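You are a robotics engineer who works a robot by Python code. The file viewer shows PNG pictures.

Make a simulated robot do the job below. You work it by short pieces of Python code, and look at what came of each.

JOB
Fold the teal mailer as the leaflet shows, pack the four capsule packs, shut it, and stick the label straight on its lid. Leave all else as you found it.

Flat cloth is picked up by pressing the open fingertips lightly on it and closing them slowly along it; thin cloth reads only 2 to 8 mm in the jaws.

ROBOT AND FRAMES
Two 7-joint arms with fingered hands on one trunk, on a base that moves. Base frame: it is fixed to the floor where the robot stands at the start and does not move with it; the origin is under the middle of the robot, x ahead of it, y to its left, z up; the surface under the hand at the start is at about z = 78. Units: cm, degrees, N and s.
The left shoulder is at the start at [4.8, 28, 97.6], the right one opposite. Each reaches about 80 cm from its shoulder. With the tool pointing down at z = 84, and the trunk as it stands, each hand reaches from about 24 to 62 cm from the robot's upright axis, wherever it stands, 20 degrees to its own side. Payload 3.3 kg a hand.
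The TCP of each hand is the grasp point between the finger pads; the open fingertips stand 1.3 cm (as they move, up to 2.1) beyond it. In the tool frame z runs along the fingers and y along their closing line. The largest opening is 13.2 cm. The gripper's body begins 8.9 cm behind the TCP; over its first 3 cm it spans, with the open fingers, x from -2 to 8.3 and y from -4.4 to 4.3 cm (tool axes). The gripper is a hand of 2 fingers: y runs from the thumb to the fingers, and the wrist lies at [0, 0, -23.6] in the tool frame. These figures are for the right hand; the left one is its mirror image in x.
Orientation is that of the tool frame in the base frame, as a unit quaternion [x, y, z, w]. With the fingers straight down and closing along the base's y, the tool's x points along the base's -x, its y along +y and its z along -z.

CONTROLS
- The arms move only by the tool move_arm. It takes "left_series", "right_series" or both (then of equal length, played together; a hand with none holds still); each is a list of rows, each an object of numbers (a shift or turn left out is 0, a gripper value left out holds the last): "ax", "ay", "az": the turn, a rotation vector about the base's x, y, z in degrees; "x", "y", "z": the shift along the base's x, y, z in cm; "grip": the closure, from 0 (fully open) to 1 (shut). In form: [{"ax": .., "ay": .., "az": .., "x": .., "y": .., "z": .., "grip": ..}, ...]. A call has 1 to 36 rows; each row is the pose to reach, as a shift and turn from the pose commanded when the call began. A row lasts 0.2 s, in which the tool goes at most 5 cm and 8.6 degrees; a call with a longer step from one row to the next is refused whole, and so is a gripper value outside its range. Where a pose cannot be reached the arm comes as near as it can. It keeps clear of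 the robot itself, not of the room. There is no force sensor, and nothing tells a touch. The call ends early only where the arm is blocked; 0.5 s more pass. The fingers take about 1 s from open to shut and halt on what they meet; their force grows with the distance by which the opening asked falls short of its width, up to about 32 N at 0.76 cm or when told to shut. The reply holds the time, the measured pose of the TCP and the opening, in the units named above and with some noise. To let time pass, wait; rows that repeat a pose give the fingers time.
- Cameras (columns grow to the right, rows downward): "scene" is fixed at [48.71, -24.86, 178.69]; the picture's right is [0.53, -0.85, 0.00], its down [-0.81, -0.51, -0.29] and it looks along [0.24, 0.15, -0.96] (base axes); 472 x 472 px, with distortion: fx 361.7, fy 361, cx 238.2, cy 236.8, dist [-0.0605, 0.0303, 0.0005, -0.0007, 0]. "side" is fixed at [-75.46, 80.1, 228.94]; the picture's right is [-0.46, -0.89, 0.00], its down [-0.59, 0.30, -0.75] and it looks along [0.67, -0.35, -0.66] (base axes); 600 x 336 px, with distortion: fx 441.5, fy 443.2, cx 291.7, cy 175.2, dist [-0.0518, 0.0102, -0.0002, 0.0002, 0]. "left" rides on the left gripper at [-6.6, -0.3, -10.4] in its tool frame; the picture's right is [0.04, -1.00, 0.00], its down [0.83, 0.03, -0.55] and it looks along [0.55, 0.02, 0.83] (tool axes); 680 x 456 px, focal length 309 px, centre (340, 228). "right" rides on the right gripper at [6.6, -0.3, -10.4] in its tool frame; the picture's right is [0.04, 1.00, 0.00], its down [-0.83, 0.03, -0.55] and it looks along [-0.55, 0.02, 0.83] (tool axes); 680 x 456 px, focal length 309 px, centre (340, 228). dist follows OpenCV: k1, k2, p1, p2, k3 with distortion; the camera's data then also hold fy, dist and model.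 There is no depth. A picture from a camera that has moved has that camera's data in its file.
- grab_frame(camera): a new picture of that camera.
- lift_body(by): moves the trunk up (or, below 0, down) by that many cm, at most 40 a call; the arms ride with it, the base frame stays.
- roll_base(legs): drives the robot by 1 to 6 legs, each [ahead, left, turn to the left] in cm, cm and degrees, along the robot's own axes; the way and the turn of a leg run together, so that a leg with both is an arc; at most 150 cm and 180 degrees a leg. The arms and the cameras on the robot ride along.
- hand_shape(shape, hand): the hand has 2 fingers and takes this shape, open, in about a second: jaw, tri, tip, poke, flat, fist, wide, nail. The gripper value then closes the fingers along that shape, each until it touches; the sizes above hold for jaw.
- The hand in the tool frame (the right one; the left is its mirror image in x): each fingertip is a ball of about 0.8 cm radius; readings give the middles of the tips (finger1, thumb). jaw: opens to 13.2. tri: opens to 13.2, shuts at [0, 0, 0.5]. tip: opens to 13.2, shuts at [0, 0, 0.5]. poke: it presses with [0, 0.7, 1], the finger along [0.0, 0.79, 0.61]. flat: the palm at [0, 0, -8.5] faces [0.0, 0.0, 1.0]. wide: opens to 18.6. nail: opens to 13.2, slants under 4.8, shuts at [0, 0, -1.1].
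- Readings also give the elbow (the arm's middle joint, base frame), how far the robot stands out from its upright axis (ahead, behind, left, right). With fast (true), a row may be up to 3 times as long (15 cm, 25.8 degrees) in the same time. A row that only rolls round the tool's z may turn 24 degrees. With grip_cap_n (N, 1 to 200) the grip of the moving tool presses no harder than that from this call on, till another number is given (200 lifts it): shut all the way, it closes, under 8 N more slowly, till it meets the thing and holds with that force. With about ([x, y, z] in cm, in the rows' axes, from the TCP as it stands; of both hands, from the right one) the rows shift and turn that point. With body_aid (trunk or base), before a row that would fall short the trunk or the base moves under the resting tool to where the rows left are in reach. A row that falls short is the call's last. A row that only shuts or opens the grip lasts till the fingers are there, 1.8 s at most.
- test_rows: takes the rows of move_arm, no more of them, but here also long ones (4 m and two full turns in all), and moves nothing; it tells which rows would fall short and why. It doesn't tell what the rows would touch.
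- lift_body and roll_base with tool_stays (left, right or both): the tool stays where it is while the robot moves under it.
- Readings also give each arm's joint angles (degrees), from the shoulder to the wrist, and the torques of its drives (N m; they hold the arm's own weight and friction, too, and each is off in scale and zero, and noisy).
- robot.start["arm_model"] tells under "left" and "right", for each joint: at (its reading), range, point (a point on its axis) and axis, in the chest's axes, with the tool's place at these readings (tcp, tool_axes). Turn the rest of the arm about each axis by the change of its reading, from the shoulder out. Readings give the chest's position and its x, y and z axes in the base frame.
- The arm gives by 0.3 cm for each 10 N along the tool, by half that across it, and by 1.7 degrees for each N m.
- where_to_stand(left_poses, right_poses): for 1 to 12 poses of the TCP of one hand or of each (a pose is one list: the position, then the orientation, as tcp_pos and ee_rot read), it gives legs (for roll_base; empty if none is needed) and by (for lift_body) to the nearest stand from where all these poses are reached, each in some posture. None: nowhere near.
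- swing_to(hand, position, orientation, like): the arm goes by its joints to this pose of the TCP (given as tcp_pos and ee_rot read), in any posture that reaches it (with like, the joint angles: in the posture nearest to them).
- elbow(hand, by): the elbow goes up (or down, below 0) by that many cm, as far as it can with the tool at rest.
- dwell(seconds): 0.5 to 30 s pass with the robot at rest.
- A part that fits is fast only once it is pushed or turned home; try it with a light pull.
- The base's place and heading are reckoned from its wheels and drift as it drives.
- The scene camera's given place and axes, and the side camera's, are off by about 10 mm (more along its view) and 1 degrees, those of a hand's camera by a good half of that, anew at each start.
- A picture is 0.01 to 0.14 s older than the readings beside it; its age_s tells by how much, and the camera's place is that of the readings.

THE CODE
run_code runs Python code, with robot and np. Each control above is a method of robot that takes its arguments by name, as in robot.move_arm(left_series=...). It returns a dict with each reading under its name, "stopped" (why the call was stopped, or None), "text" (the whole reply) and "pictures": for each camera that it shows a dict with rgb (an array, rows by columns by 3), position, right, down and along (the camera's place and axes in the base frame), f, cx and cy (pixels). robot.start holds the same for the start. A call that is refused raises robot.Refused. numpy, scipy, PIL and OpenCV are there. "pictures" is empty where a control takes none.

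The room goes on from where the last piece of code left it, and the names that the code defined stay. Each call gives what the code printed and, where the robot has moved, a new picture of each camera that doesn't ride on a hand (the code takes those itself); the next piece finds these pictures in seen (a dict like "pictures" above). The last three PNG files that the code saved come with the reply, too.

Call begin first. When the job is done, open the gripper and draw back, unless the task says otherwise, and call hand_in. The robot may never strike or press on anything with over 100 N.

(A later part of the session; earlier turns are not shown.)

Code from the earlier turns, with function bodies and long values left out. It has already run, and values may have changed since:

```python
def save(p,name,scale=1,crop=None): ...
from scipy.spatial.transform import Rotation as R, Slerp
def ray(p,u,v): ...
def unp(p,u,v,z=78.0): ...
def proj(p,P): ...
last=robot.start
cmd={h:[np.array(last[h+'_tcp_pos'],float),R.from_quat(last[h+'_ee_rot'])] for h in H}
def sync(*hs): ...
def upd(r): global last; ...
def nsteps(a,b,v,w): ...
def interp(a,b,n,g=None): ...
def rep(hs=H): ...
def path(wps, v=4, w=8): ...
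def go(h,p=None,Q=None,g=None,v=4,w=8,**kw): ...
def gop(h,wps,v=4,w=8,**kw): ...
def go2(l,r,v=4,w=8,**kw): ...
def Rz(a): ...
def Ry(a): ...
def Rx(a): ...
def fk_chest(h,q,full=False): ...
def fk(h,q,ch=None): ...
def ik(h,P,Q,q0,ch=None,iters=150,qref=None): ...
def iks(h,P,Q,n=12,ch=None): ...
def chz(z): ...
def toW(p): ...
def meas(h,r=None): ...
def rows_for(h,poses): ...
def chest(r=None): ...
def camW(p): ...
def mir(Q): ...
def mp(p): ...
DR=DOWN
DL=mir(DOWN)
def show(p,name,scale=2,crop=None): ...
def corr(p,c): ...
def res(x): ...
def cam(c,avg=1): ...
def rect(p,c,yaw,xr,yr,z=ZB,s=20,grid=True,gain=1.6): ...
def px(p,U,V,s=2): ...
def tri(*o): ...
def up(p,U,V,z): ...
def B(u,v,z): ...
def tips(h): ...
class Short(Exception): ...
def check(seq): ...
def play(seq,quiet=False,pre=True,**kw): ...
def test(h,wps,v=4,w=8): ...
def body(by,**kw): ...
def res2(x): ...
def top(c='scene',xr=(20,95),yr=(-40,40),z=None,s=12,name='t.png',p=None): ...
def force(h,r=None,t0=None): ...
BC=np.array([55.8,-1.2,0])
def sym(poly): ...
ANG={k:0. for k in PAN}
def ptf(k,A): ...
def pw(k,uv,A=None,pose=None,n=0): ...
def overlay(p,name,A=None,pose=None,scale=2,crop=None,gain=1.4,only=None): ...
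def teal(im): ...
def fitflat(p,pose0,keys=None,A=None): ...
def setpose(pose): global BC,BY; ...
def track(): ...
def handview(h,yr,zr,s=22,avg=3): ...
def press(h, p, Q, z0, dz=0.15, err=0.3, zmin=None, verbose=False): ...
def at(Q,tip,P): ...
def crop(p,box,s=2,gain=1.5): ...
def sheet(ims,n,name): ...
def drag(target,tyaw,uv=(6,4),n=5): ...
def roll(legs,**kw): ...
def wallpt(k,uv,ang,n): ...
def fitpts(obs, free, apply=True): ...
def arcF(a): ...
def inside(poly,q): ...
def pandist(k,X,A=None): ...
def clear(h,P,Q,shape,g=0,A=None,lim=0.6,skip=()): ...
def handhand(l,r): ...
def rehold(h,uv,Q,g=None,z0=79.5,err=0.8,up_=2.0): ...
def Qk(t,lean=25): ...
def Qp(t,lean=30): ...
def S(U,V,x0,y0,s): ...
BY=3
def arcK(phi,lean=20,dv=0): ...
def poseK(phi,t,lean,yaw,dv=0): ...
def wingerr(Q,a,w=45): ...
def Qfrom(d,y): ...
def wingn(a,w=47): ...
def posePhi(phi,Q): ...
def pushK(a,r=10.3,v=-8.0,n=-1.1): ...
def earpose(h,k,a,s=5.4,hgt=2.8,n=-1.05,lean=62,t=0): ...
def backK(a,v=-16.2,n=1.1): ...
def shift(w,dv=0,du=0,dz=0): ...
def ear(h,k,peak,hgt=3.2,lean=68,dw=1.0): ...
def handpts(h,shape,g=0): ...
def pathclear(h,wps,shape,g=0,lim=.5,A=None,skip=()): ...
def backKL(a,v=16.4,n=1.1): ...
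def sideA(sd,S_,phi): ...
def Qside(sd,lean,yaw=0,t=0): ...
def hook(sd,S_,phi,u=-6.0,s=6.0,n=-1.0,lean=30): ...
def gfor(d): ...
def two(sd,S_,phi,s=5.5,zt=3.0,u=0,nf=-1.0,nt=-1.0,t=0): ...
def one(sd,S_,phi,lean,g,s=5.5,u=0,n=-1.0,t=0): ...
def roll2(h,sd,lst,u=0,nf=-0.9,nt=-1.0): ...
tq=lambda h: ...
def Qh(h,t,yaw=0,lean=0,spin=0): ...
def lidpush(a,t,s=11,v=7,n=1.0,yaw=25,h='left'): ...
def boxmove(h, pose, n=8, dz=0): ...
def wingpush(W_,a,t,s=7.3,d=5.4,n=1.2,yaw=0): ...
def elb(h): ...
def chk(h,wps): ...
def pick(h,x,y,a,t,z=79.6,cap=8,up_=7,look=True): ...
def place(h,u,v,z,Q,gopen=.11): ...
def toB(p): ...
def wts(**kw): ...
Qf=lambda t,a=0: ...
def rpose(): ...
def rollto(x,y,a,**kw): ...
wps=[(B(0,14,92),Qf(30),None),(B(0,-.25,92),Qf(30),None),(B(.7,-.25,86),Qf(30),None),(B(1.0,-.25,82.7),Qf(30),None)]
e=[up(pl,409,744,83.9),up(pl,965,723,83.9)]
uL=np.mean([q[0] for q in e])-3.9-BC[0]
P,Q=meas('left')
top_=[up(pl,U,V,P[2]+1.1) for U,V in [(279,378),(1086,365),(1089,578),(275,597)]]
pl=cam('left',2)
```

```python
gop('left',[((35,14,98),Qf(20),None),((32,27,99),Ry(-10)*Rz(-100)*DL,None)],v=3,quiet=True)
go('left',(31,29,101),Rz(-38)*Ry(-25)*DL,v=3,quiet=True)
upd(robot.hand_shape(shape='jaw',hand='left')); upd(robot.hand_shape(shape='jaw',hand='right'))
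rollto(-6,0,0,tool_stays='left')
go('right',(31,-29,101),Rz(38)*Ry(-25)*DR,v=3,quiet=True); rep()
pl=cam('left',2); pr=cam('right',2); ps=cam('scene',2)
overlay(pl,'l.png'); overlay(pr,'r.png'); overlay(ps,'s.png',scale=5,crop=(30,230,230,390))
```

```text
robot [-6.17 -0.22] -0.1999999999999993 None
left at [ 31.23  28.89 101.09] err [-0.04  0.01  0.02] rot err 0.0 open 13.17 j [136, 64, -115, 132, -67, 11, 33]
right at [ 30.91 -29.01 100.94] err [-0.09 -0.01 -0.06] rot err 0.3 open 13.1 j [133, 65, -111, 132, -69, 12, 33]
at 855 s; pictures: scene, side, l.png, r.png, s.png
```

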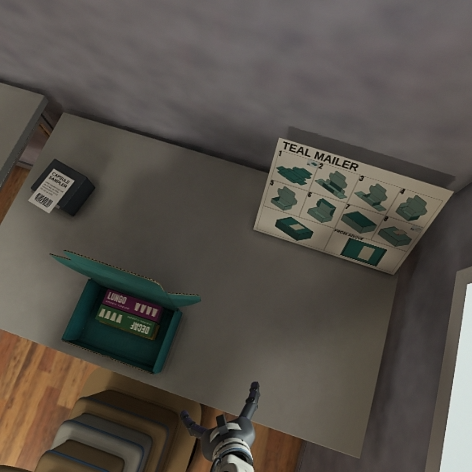

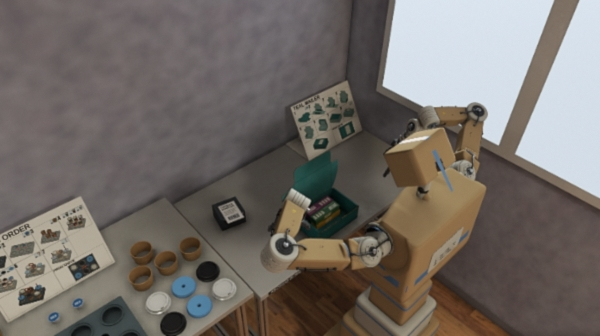

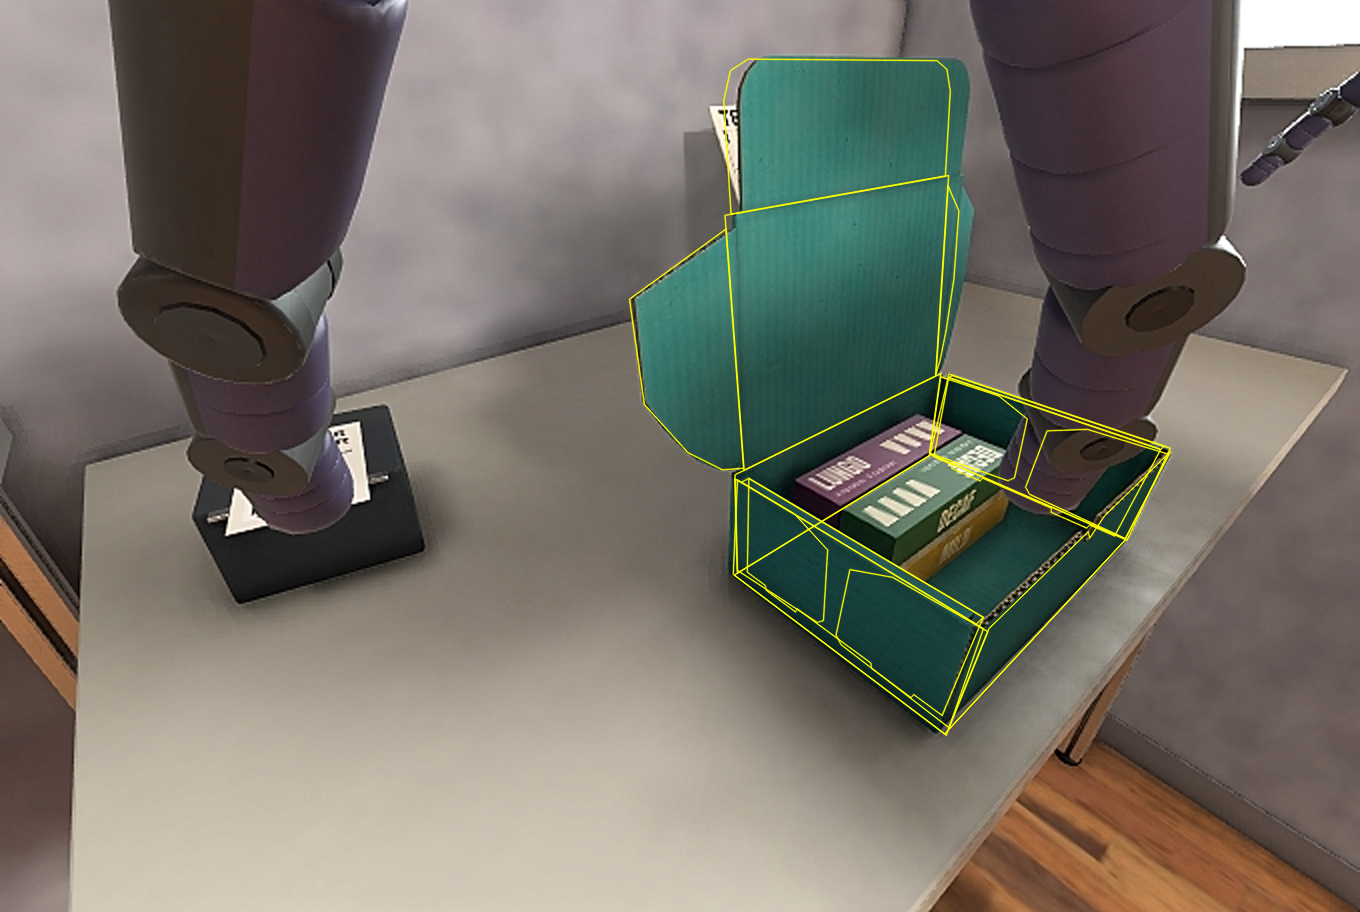

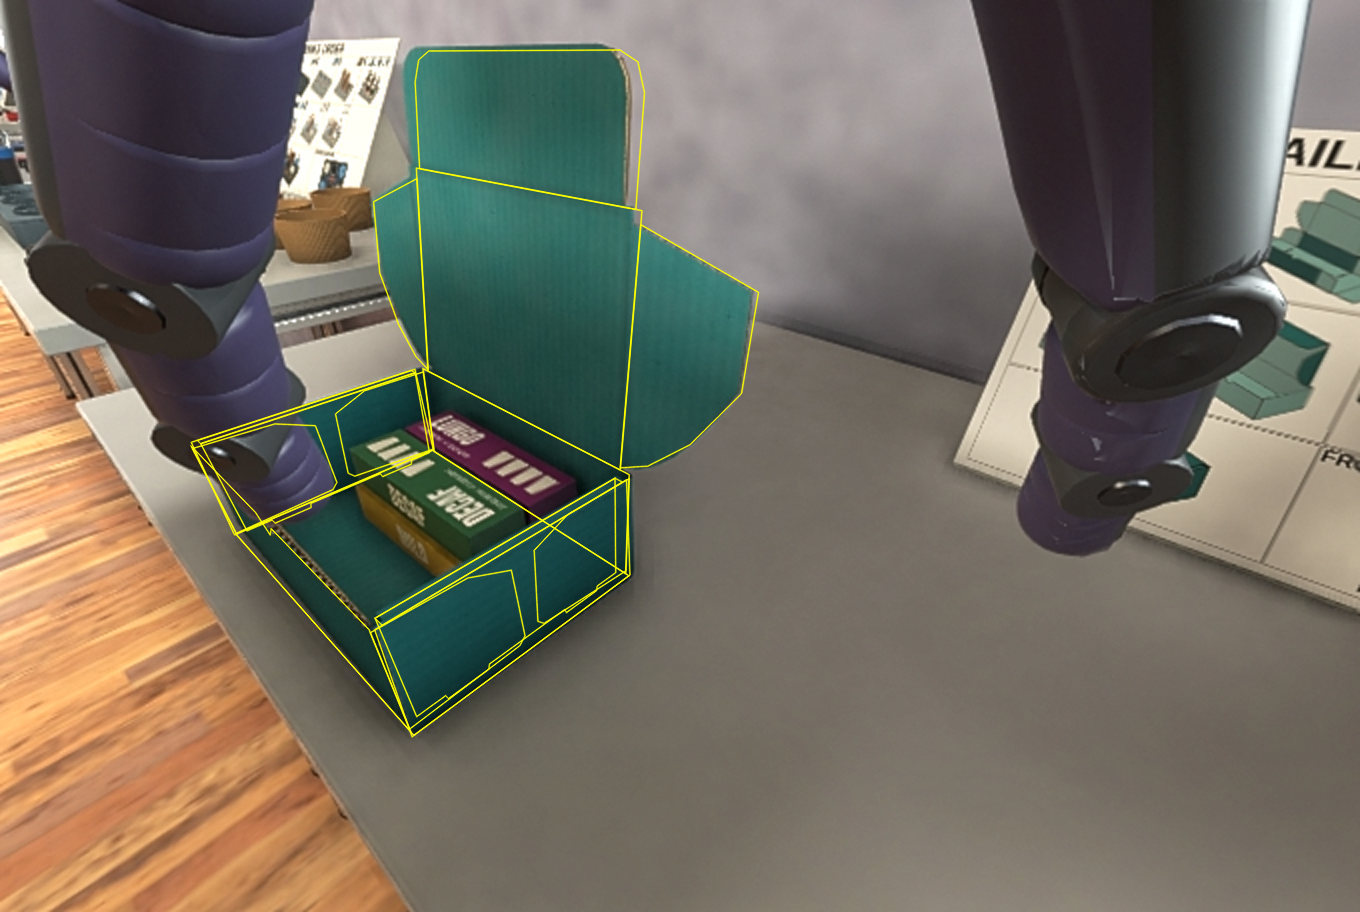

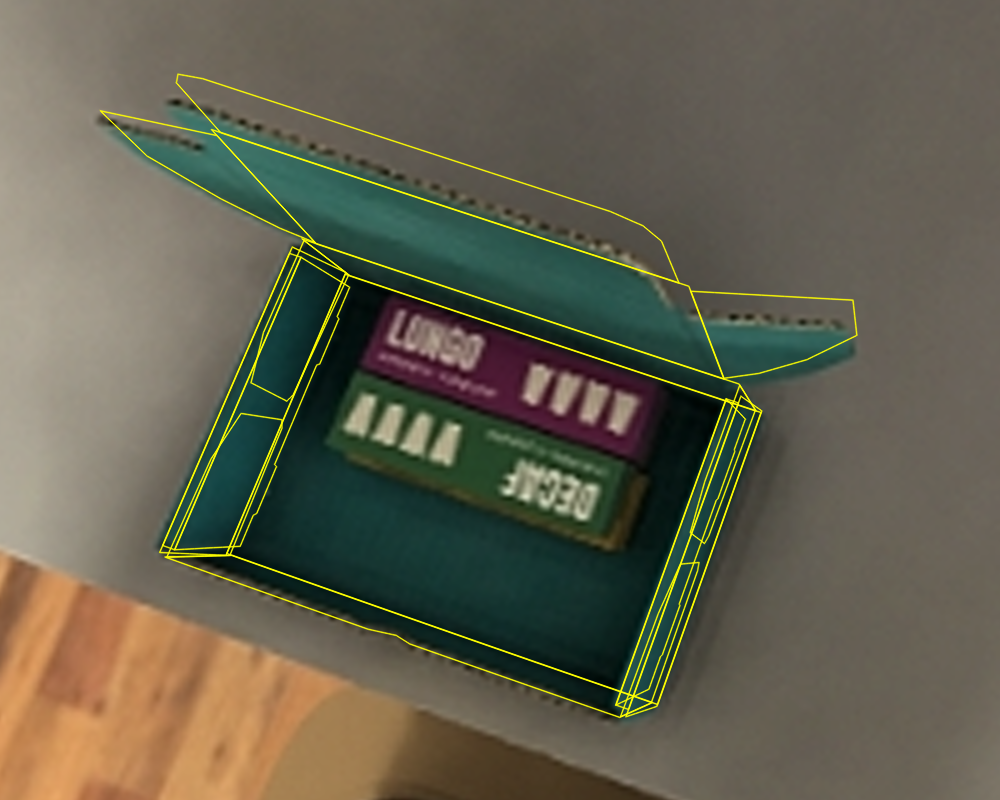

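```python
obs=[(pl,'WL',(28,18.05),634,301),(pl,'WL',(30.4,11.2),733,228),(pl,'T',(36.5,10.7),740,100),(pl,'T',(36.5,-10.7),969,92),(pl,'WR',(28,-18.05),974,210),
(pr,'WR',(30.4,-11.2),634,224),(pr,'WR',(28,-18.05),753,292),(pr,'T',(36.5,-10.7),629,88),(pr,'T',(36.5,10.7),404,80),(pr,'WL',(28,18.05),371,200),
(pl,'F',(-15.65,12),979,624),(pr,'F',(-15.65,-12),372,622),(pl,'K',(15.75,12),736,474),(pr,'K',(15.75,-12),629,476),(pl,'F',(-15.65,-12),1165,449),(pr,'F',(-15.65,12),192,443),
(ps,'WL',(28,18.05),*S(100,119,30,230,5)),(ps,'WR',(28,-18.05),*S(851,323,30,230,5))]
fitpts(obs,['x','y','a','K','lid','T','WL','WR','F'])
def pframe(k,A):
    Rk,tk=ptf(k,A); return Rz(BY)*R.from_matrix(Rk)
def pinchpose(k,uv,A,Qloc,rot=0,axis=(0,1,0)):
    # Qloc: hand orientation in the flat-blank frame of panel k; rot: extra lead about the crease axis
    Q=pframe(k,A)*R.from_rotvec(np.radians(rot)*np.array(axis,float))*Qloc
    return (at(Q,np.array([0,0,.2]),pw(k,uv,A)[0]),Q)
def Qloc(zdir,camdir,h):
    z=np.array(zdir,float); z/=np.linalg.norm(z); x=np.array(camdir,float); x-=z*(x@z); x/=np.linalg.norm(x)
    if h=='left': x=-x
    return R.from_matrix(np.c_[x,np.cross(z,x),z])
for sl in (0,20,35):
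    Ql=Qloc((-np.sin(np.radians(sl)),np.cos(np.radians(sl)),0),(1,0,0),'right')
    TT=[(ANG['T'],0),(10,8),(25,12),(45,14),(65,14),(85,14),(106,14)]
    wt=[pinchpose('T',(35.3,-8.6),dict(ANG,T=T_),Ql,ld,(0,-1,0)) for T_,ld in TT]
    pre=(wt[0][0]-wt[0][1].apply([0,0,7]),wt[0][1])
    print(sl,np.round(wt[0][0],1),np.round(wt[-1][0],1),chk('right',[pre]),)
    for (T_,_),w in zip(TT,wt): print('   ',T_,clear('right',*w,'jaw',1,dict(ANG,T=T_),lim=1,skip=('T',)))
```

```text
{'x': 38.05, 'y': -0.12, 'a': -0.49, 'K': 85.9, 'lid': -2.9, 'T': 4.01, 'WL': 0.0, 'WR': -17.27, 'F': 90.29} res [-0.1  1.   0.2 -0.3  0.5  1.2  0.7  1.5  0.6  0.3 -0.  -0.6  0.6 -1.  -0.  -0.9  1.2  0.1  0.2 -0.8 -0.3  0.  -0.5 -2.1  0.4  0.1  0.2  0.  -0.6 -0.9 -3.1
 -0.1 -0.3 -0.4 -0.1  0.1]
0 [ 48.5  -9.  105.4] [ 44.2  -9.  100.6] True
    4.006030964698956 {}
    10 {}
    25 {}
    45 {}
    65 {}
    85 {}
    106 {}
20 [ 48.5  -9.  105.5] [ 44.1  -9.  100.6] True
    4.006030964698956 {}
    10 {}
    25 {}
    45 {}
    65 {}
    85 {}
    106 {}
35 [ 48.5  -9.  105.6] [ 44.   -8.9 100.5] True
    4.006030964698956 {}
    10 {}
    25 {}
    45 {}
    65 {}
    85 {}
    106 {}
at 855 s; pictures: scene, side
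```

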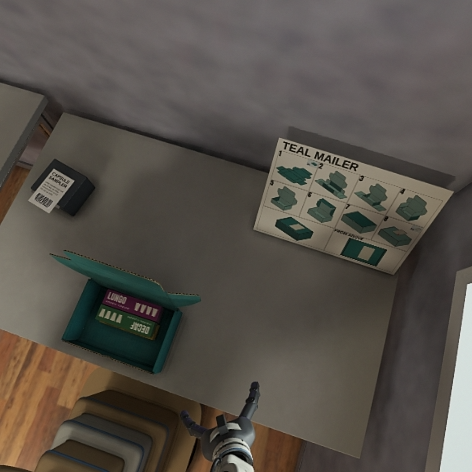

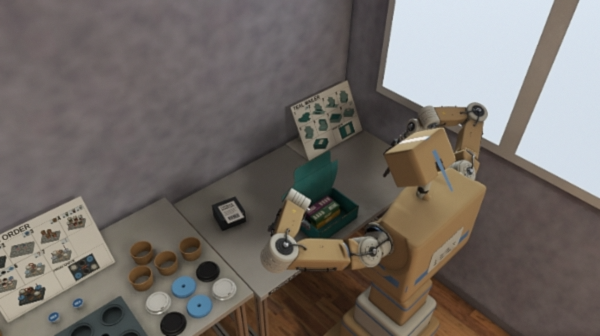

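```python
sl=20; Ql=Qloc((-np.sin(np.radians(sl)),np.cos(np.radians(sl)),0),(1,0,0),'right')
wt=[pinchpose('T',(35.3,-8.6),dict(ANG,T=T_),Ql,ld,(0,-1,0)) for T_,ld in TT]
pre=(wt[0][0]-wt[0][1].apply([0,0,7]),wt[0][1])
mid=((42,-28,108),Rz(0)*Rx(45)*Rz(-20)*DR)
print(pathclear('right',[mid,pre,wt[0]],'jaw',.7,lim=1.5))
print(chk('right',[mid,pre,wt[0]]))
go('right',g=.7,quiet=True); go('right',*mid,v=3,quiet=True); go('right',*pre,v=3); print(elb('right'))
print(chk('right',wt))
pr=cam('right'); overlay(pr,'r.png',only=['T','lid','WR'])
```

```text
{}
True
right at [ 48.5  -15.46 108.01] err [-0.09  0.12  0.11] rot err 0.2 open 3.93 j [99, 14, -113, 15, -64, 93, 120]
[ 25.6 -32.4 120.2]
True
at 862 s; pictures: scene, side, r.png
```

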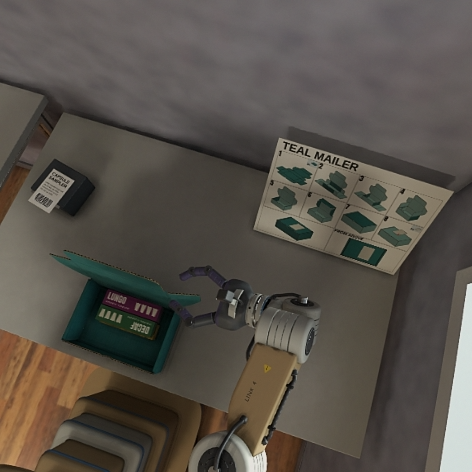

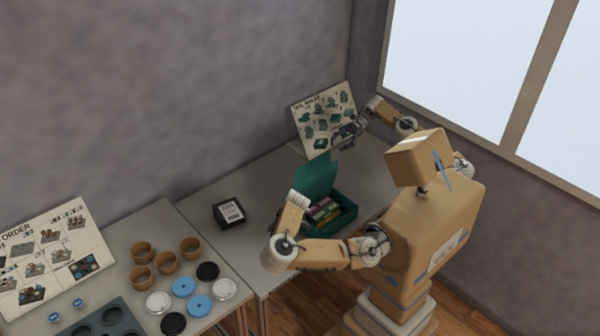

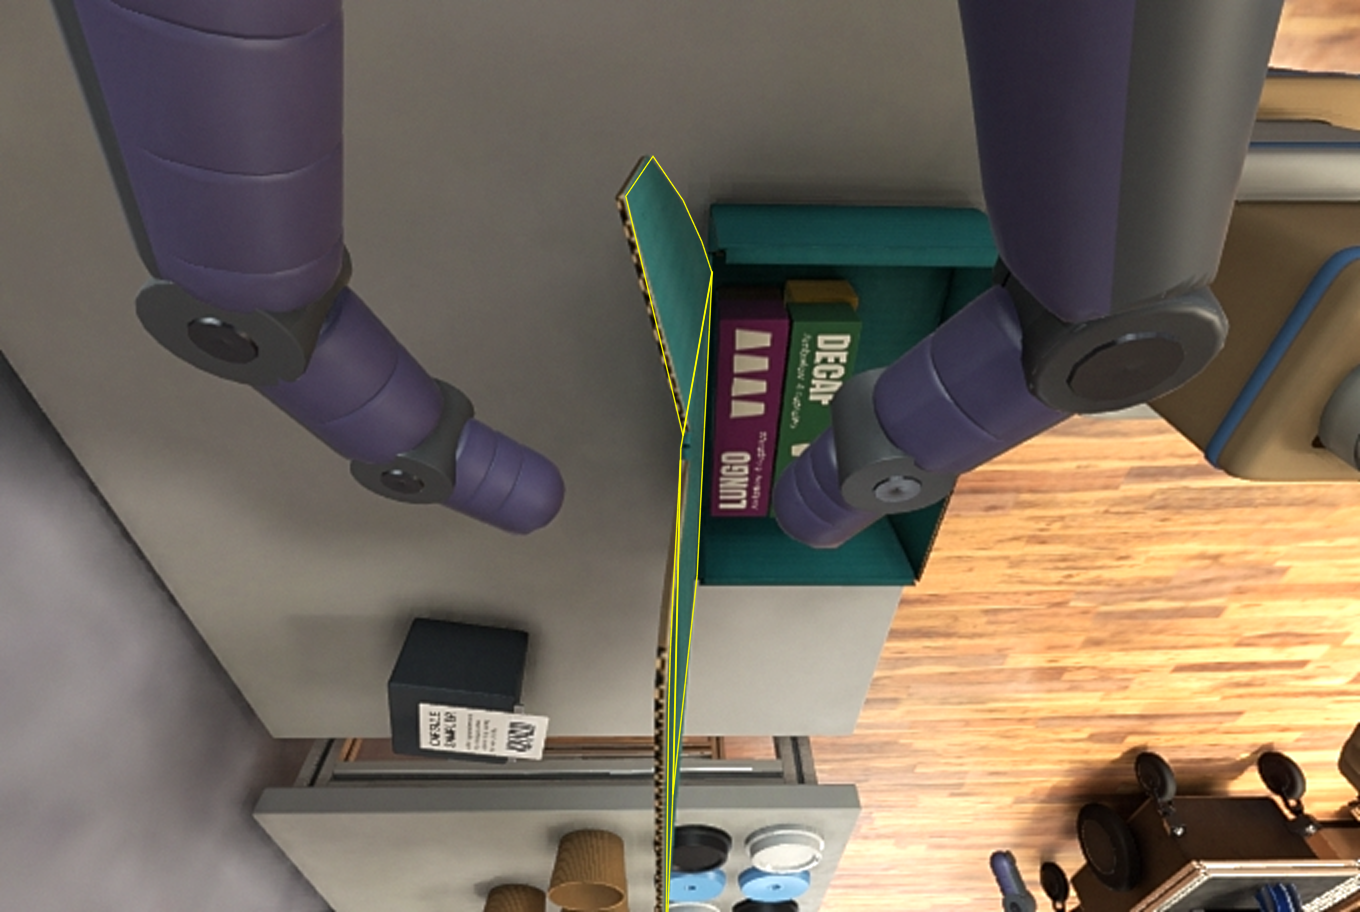

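```python
rollto(-1,0,0,tool_stays='right')
wt=[pinchpose('T',(35.3,-8.6),dict(ANG,T=T_),Ql,ld,(0,-1,0)) for T_,ld in TT]
wt=[(w[0]-pframe('T',dict(ANG,T=T_)).apply([0,0,.08]),w[1]) for w,(T_,_) in zip(wt,TT)]
go('right',*wt[0],v=1.5,quiet=True); go('right',g=1,grip_cap_n=25); upd(robot.dwell(seconds=.5))
gop('right',wt[1:4],v=.6,w=5); print(last['right_fingertips'])
pl=cam('left'); pr=cam('right'); A=dict(ANG,T=45)
overlay(pl,'l.png',A=A,only=['T','lid','WR','WL','SL','F']); overlay(pr,'r.png',A=A,only=['T','lid','WR','SR'])
```

```text
robot [-3.89  0.05] -0.09999999999999964 None
right at [ 48.73  -9.02 105.39] err [ 0.12 -0.02 -0.11] rot err 0.2 open 0.01 j [89, 19, -64, 31, -83, 45, 111]
right at [ 45.66  -8.98 104.95] err [-0.07 -0.    0.3 ] rot err 0.5 open 0.01 j [54, 40, -38, 95, -50, 17, 95]
[[-0.04, 0.86, 0.48], [-0.02, -0.53, 0.44]]
at 870 s; pictures: scene, side, l.png, r.png
```

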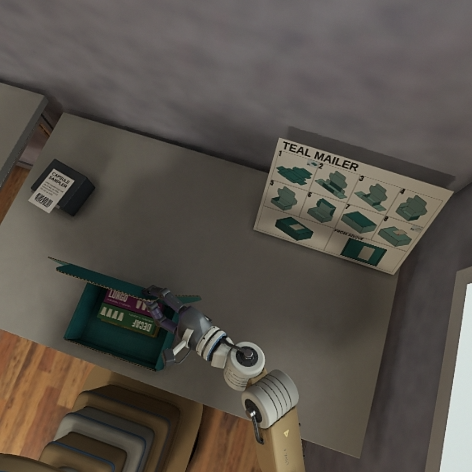

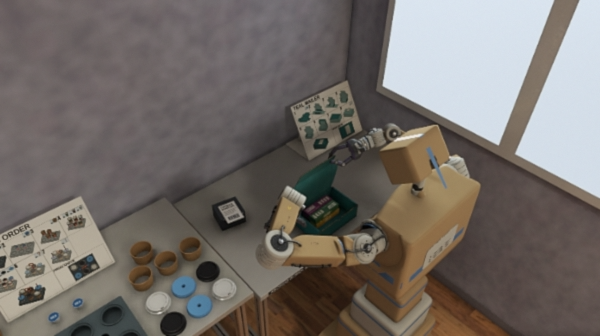

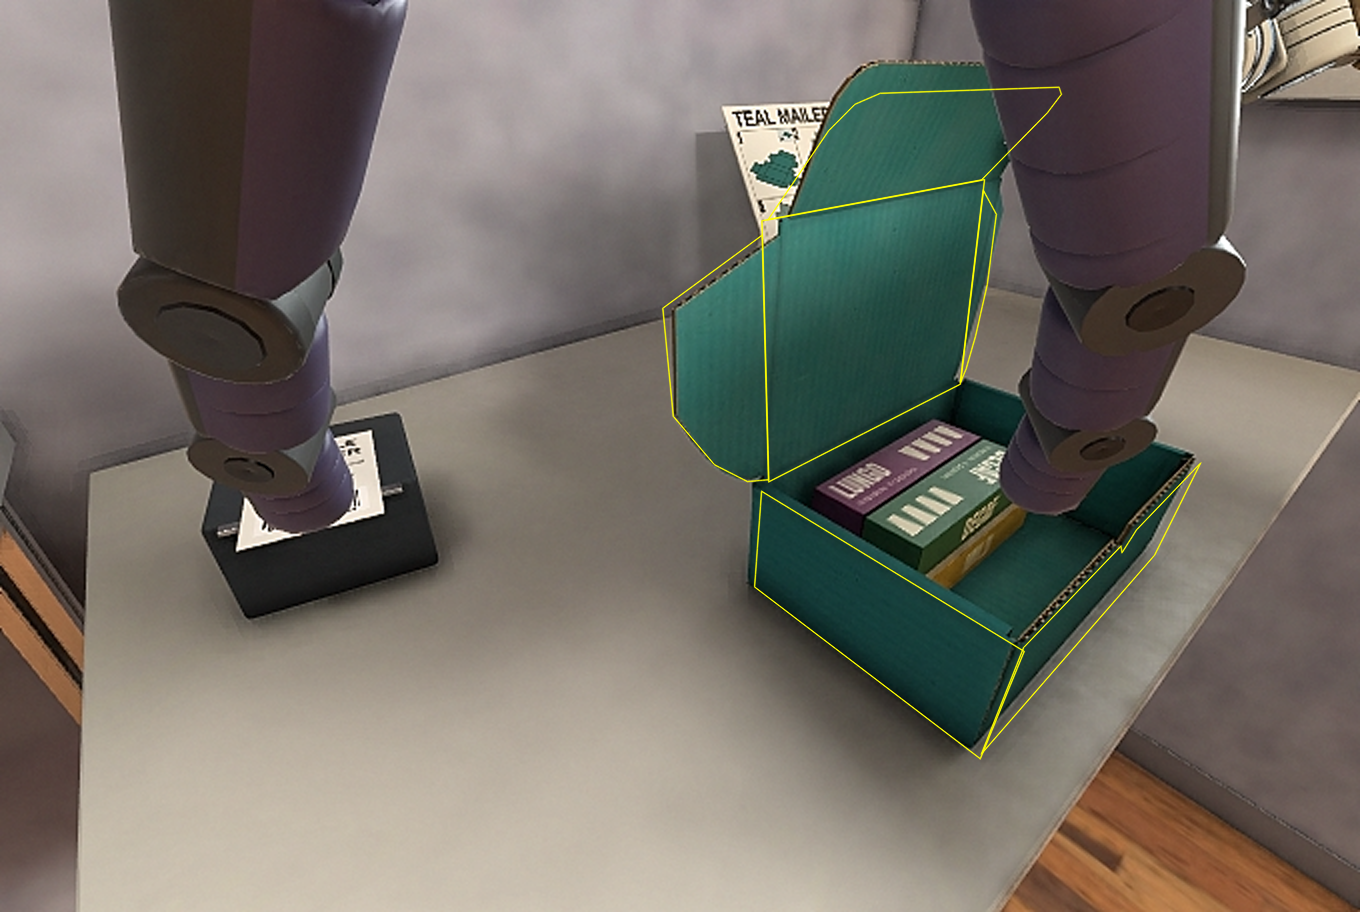

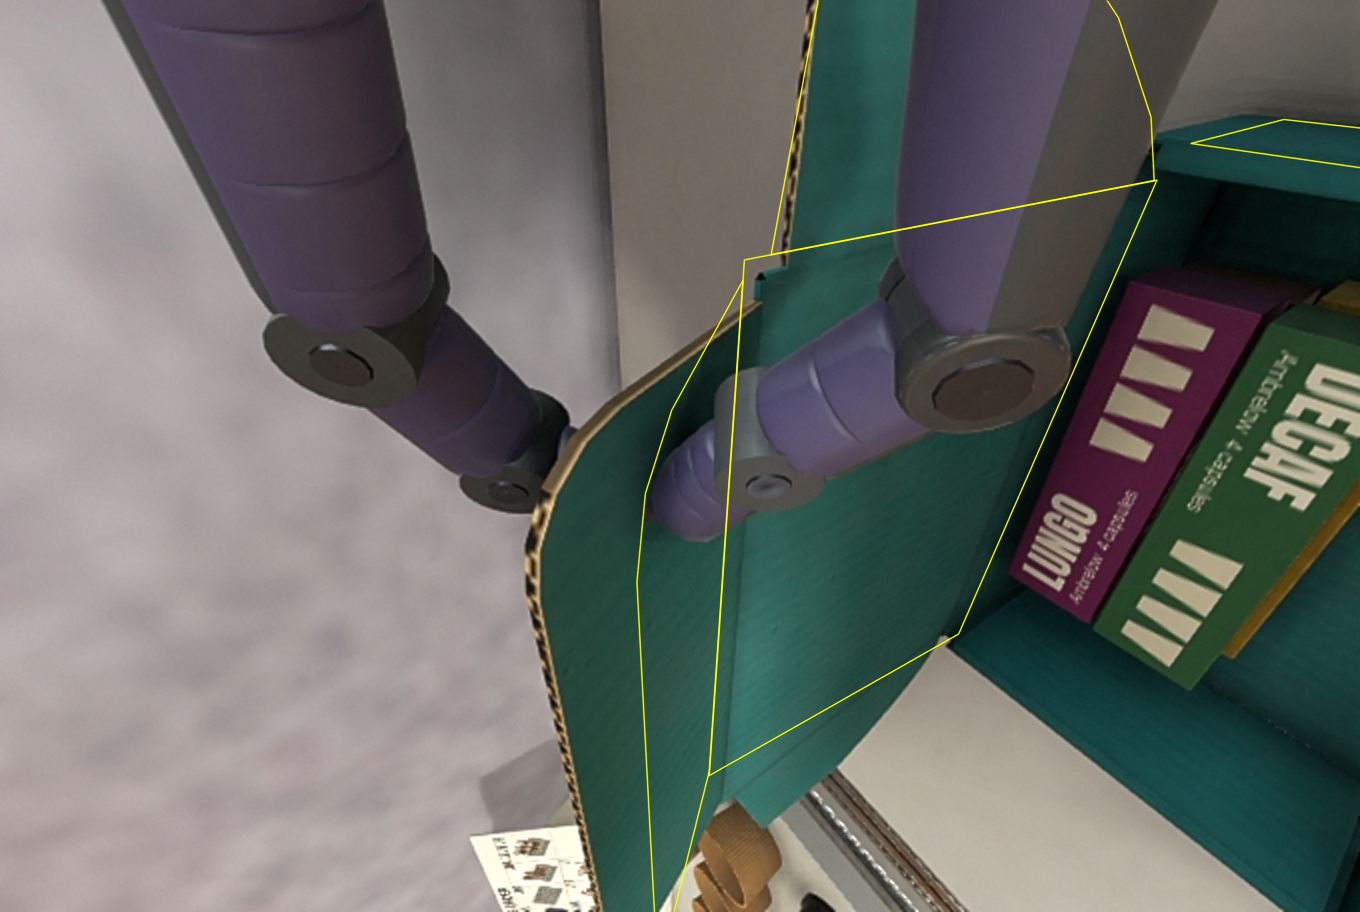

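```python
print(elb('right'))
obs=[(pl,'WL',(28,18.05),675,311),(pl,'WL',(30.4,11.2),779,235),(pl,'T',(38.3,8.8),877,62),(pl,'T',(36.5,10.7),833,108),(pl,'F',(-15.65,12),1016,641),(pl,'F',(-15.65,-12),1193,456),(pl,'K',(15.75,12),756,482),
(pr,'lid',(31.1,-11.2),760,277),(pr,'T',(38.3,-8.8),530,565),(pr,'lid',(15.75,11.2),943,636),(pr,'WL',(28,18.05),762,824)]
ANG['T']=28
fitpts(obs,['x','y','a','lid','T'])
def inpanel(k,P,A=None):
    A=A or ANG; return pframe(k,A).inv().apply(P-pw(k,(0,0),A)[0])
print(inpanel('T',tips('right').mean(0)))
overlay(pr,'r.png',only=['T','lid','WR','SR'])
```

```text
[ 18.6 -45.6 105.2]
{'x': 38.65, 'y': -0.3, 'a': 0.5, 'lid': 2.58, 'T': 22.62} res [ 0.2  0.1  1.2 -0.5  3.8 -0.4  3.5  0.2 -1.   1.1  2.8 -0.3  0.3 -0.8 -0.8  3.8 -0.5 -0.9 -4.5  3.7 -2.2 -1.8]
[35.08 -8.32  0.27]
at 870 s; pictures: r.png
```

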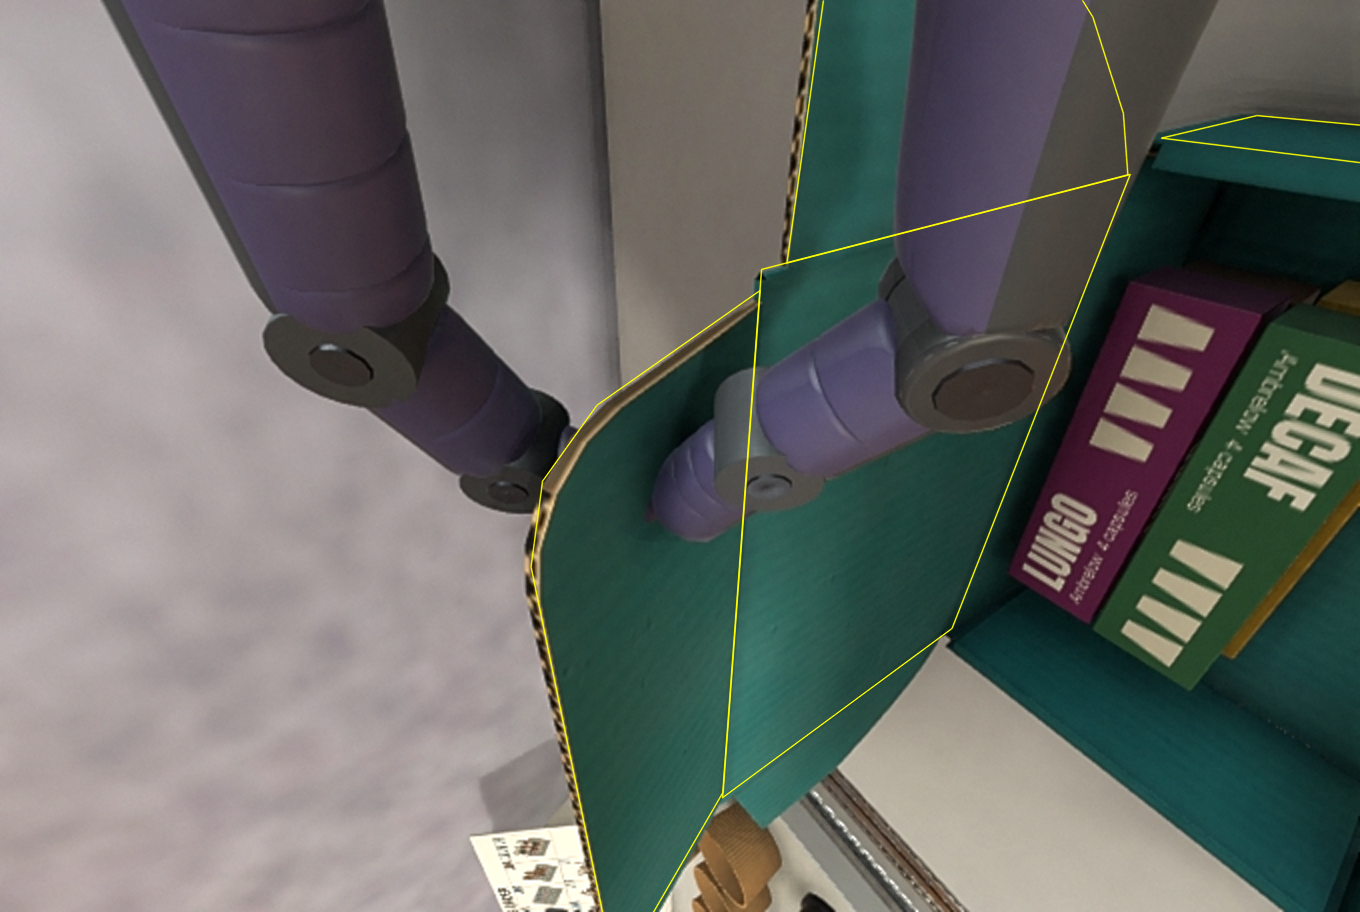

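```python
def tk(T_,ld,lid=None):
    A=dict(ANG,T=T_); 
    if lid is not None: A['lid']=lid
    Q=pframe('T',A)*R.from_rotvec(np.radians(ld)*np.array([0,-1,0]))*Ql
    return (at(Q,np.array([0,0,.45]),pw('T',(35.1,-8.35),A,n=.1)[0]),Q)
print(tk(22.6,31)[0],cmd['right'][0],np.degrees((tk(22.6,31)[1]*cmd['right'][1].inv()).magnitude()))
T2=[(30,32),(40,30),(52,27),(62,25),(72,22),(85,18),(95,16),(104,15)]
w2=[tk(*a) for a in T2]
for a,w in zip(T2,w2): print(a,clear('right',*w,'jaw',1,dict(ANG,T=a[0]),lim=1,skip=('T',)))
print(chk('right',w2))
gop('right',w2[:5],v=.5,w=4); print(elb('right'))
pl=cam('left'); pr=cam('right'); A=dict(ANG,T=72)
overlay(pl,'l.png',A=A,only=['T','lid','WR','WL','SL','F']); overlay(pr,'r.png',A=A,only=['T','lid','WR','SR'])
```

```text
[ 45.94  -9.01 105.15] [ 45.73  -8.98 104.65] 0.9883141458295974
(30, 32) {}
(40, 30) {}
(52, 27) {}
(62, 25) {}
(72, 22) {}
(85, 18) {}
(95, 16) {}
(104, 15) {}
True
right at [ 43.54  -9.22 102.74] err [-0.1  -0.19  0.15] rot err 0.3 open 0.01 j [38, 43, -38, 100, -30, 22, 51]
[ 14.  -46.7 101. ]
at 873 s; pictures: scene, side, l.png, r.png
```

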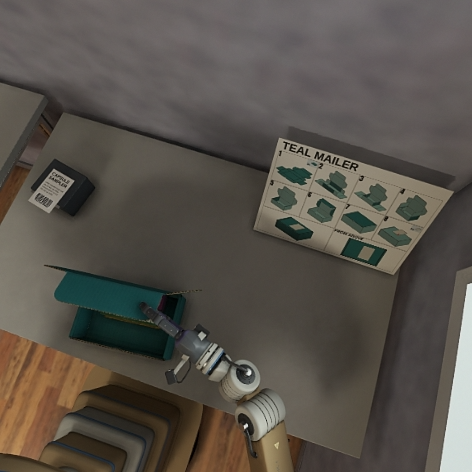

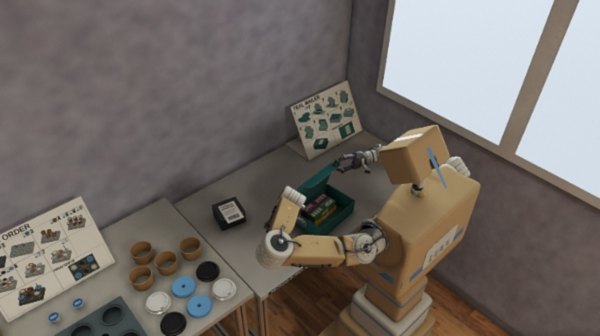

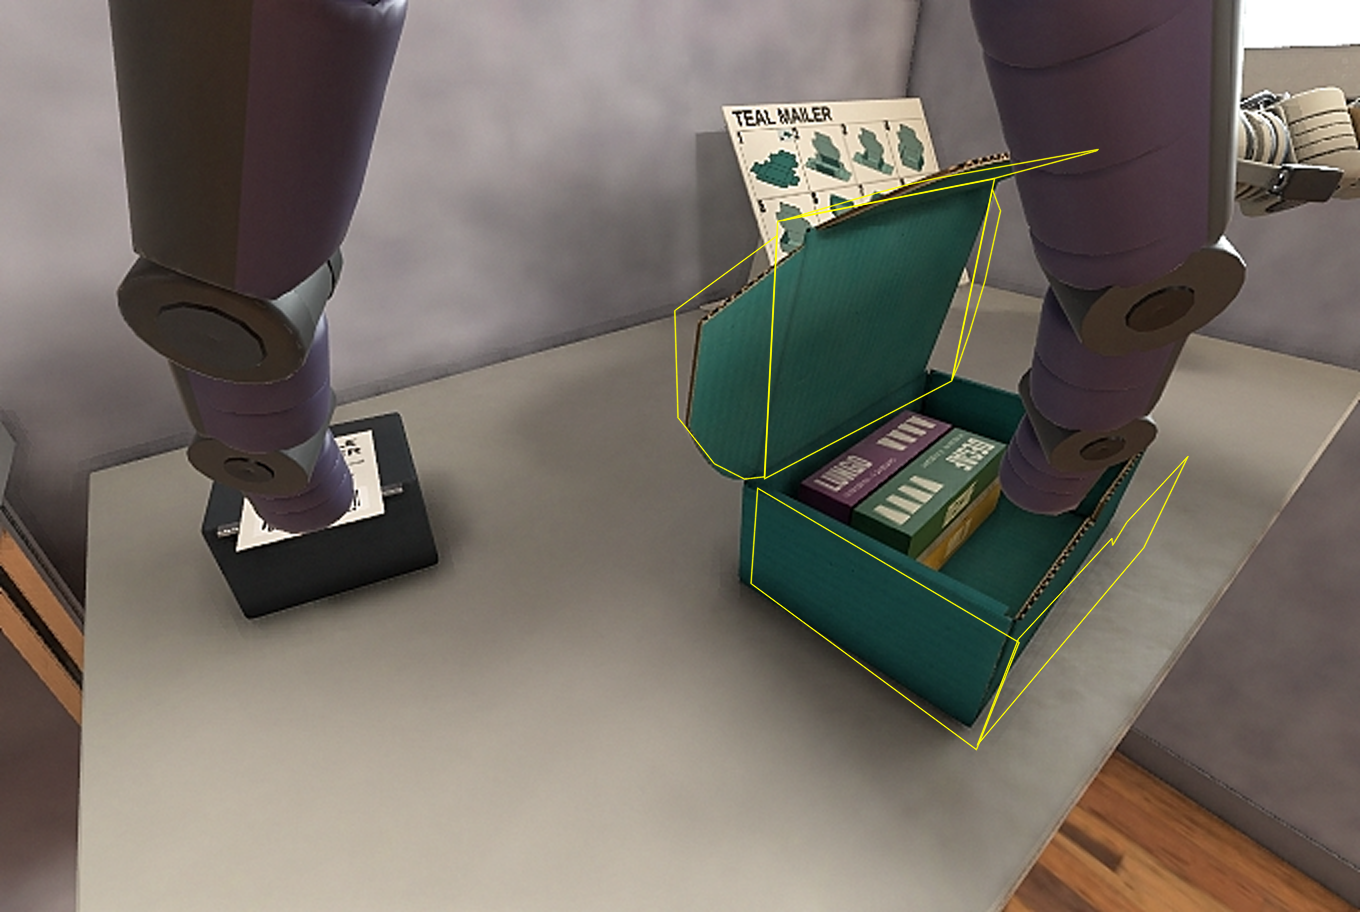

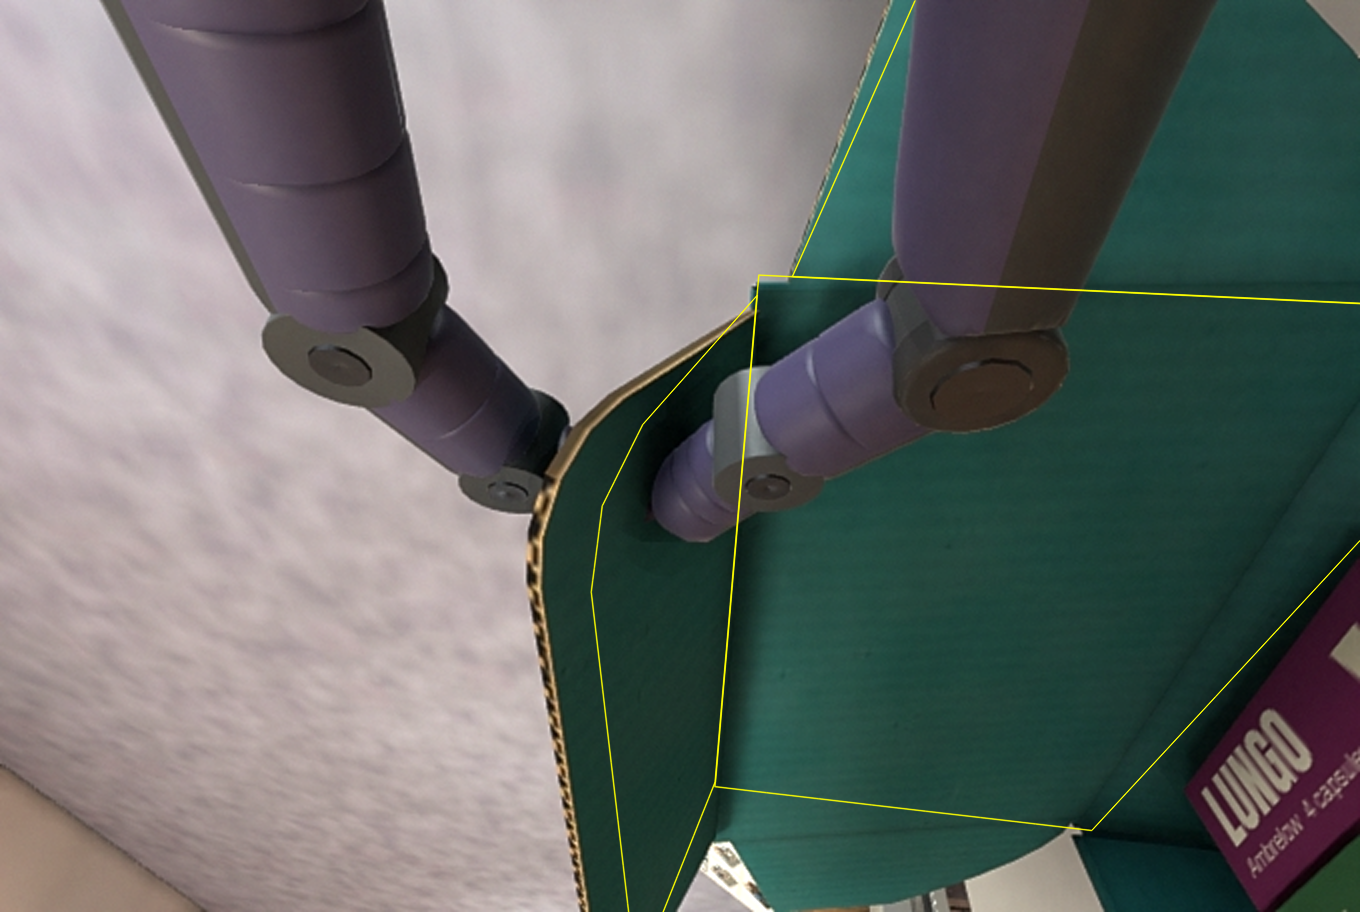

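```python
obs=[(pl,'WL',(28,18.05),698,322),(pl,'WL',(30.4,11.2),805,245),(pl,'F',(-15.65,12),1012,619),(pl,'K',(15.75,12),749,480),(pl,'K',(15.75,-12),931,372),(pl,'SL',(-8,12.3),972,724),(pl,'SL',(8,12.3),741,580),
(pr,'lid',(31.1,-11.2),755,287),(pr,'T',(38.3,-8.8),531,570),(pr,'lid',(15.75,11.2),1074,828),(pr,'lid',(31.1,11.2),716,815)]
ANG['T']=50; ANG['lid']=12
fitpts(obs,['x','y','a','lid','T'])
print(inpanel('T',tips('right').mean(0)))
Qrel=pframe('T',ANG).inv()*cmd['right'][1]; prel=inpanel('T',cmd['right'][0])
print(np.degrees((Qrel*Ql.inv()).as_rotvec()))
def tk2(T_,lid):
    A=dict(ANG,T=T_,lid=lid); F_=pframe('T',A)
    return (pw('T',(0,0),A)[0]+F_.apply(prel),F_*Qrel)
L0=ANG['lid']; T3=[(60,L0-2),(70,L0-4),(80,L0-6),(90,L0-8),(98,L0-9),(106,L0-10)]
w3=[tk2(*a) for a in T3]
for a,w in zip(T3,w3): print(a,np.round(w[0],1),clear('right',*w,'jaw',1,dict(ANG,T=a[0],lid=a[1]),lim=1,skip=('T',)))
print(chk('right',w3)); overlay(pl,'l.png',only=['T','lid','WR','WL','SL','F'])
```

```text
{'x': 40.08, 'y': -0.59, 'a': 4.22, 'lid': 11.32, 'T': 54.36} res [ 1.   0.1  3.1  0.8 -0.3 -1.2  1.6 -0.3 -0.1  0.4 -0.4 -3.6 -0.8 -0.1 -4.5  0.7 -0.1  0.2 -4.1  6.4 -0.  -7.3]
[34.99 -8.45  0.2 ]
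[ -0.85 -30.89   3.67]
(60, np.float64(9.319078279820294)) [ 44.1  -9.  102.4] {}
(70, np.float64(7.319078279820294)) [ 44.5  -9.  101.9] {}
(80, np.float64(5.319078279820294)) [ 45.   -8.9 101.4] {}
(90, np.float64(3.3190782798202942)) [ 45.6  -8.9 100.9] {}
(98, np.float64(2.3190782798202942)) [ 45.9  -8.9 100.4] {}
(106, np.float64(1.3190782798202942)) [ 46.3  -8.8 100. ] {'lid:thprox': 0.9, 'lid:thmid': 0.8, 'WR:thprox': 0.8, 'WR:thmid': 0.8}
True
at 873 s; pictures: scene, side, l.png
```

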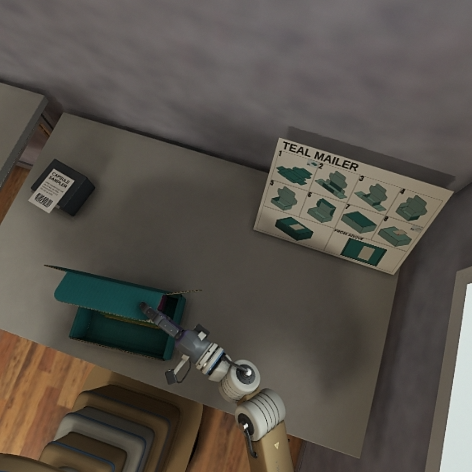

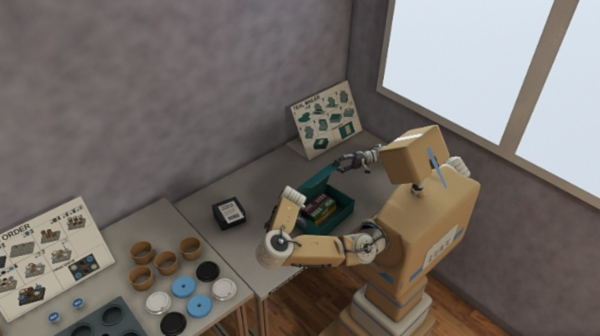

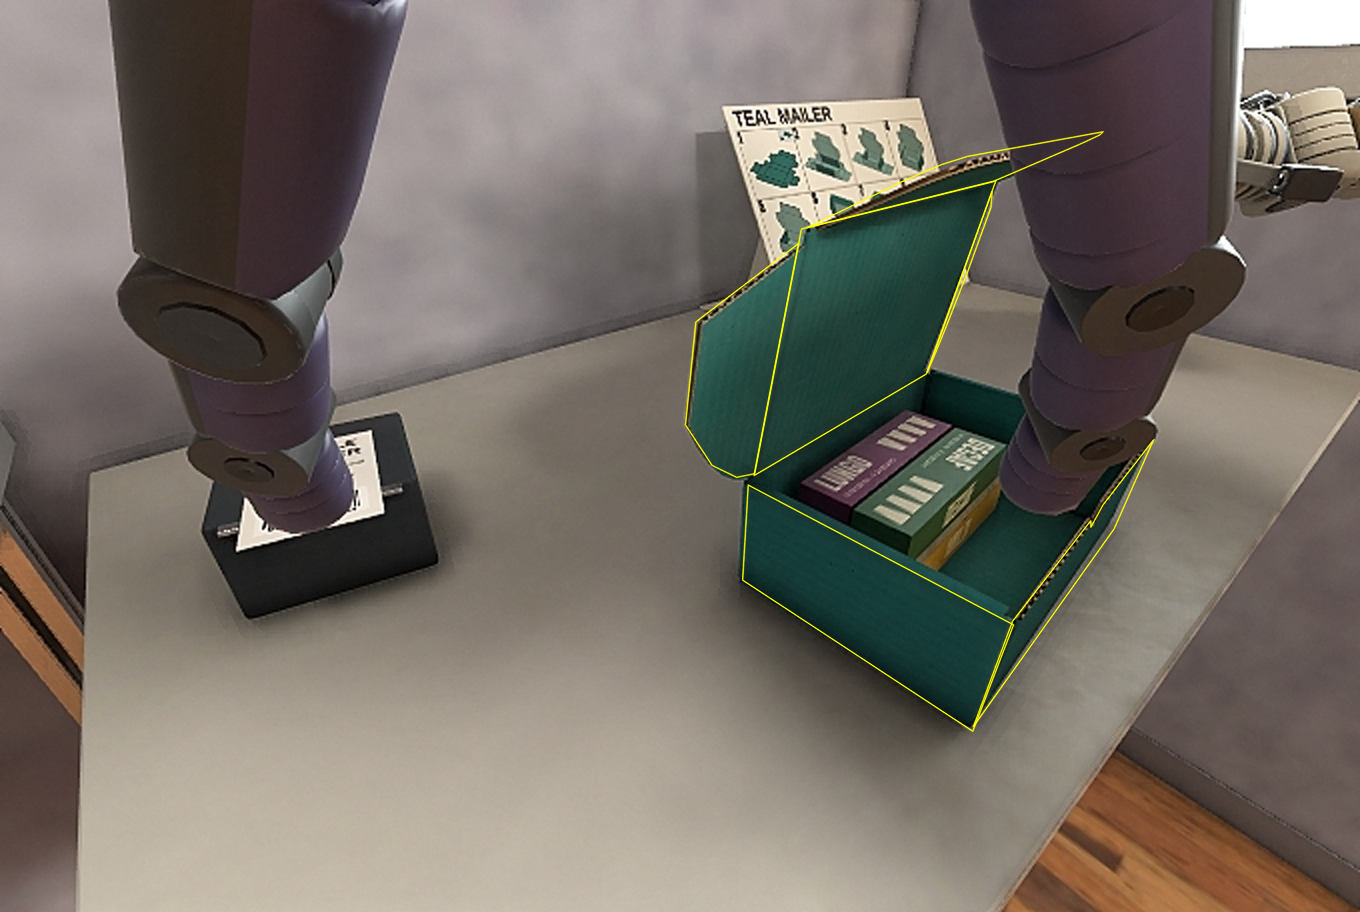

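```python
gop('right',w3,v=.5,w=4); upd(robot.dwell(seconds=.5))
pl=cam('left'); pr=cam('right'); A=dict(ANG,T=106,lid=L0-10)
overlay(pl,'l.png',A=A,only=['T','lid','WR','WL','SL','F']); overlay(pr,'r.png',A=A,only=['T','lid','WR','SR'])
```

```text
right at [46.26 -8.86 99.92] err [-0.06 -0.03 -0.04] rot err 0.6 open 0.01 j [44, 33, -52, 71, -18, 52, 6]
at 876 s; pictures: scene, side, l.png, r.png
```

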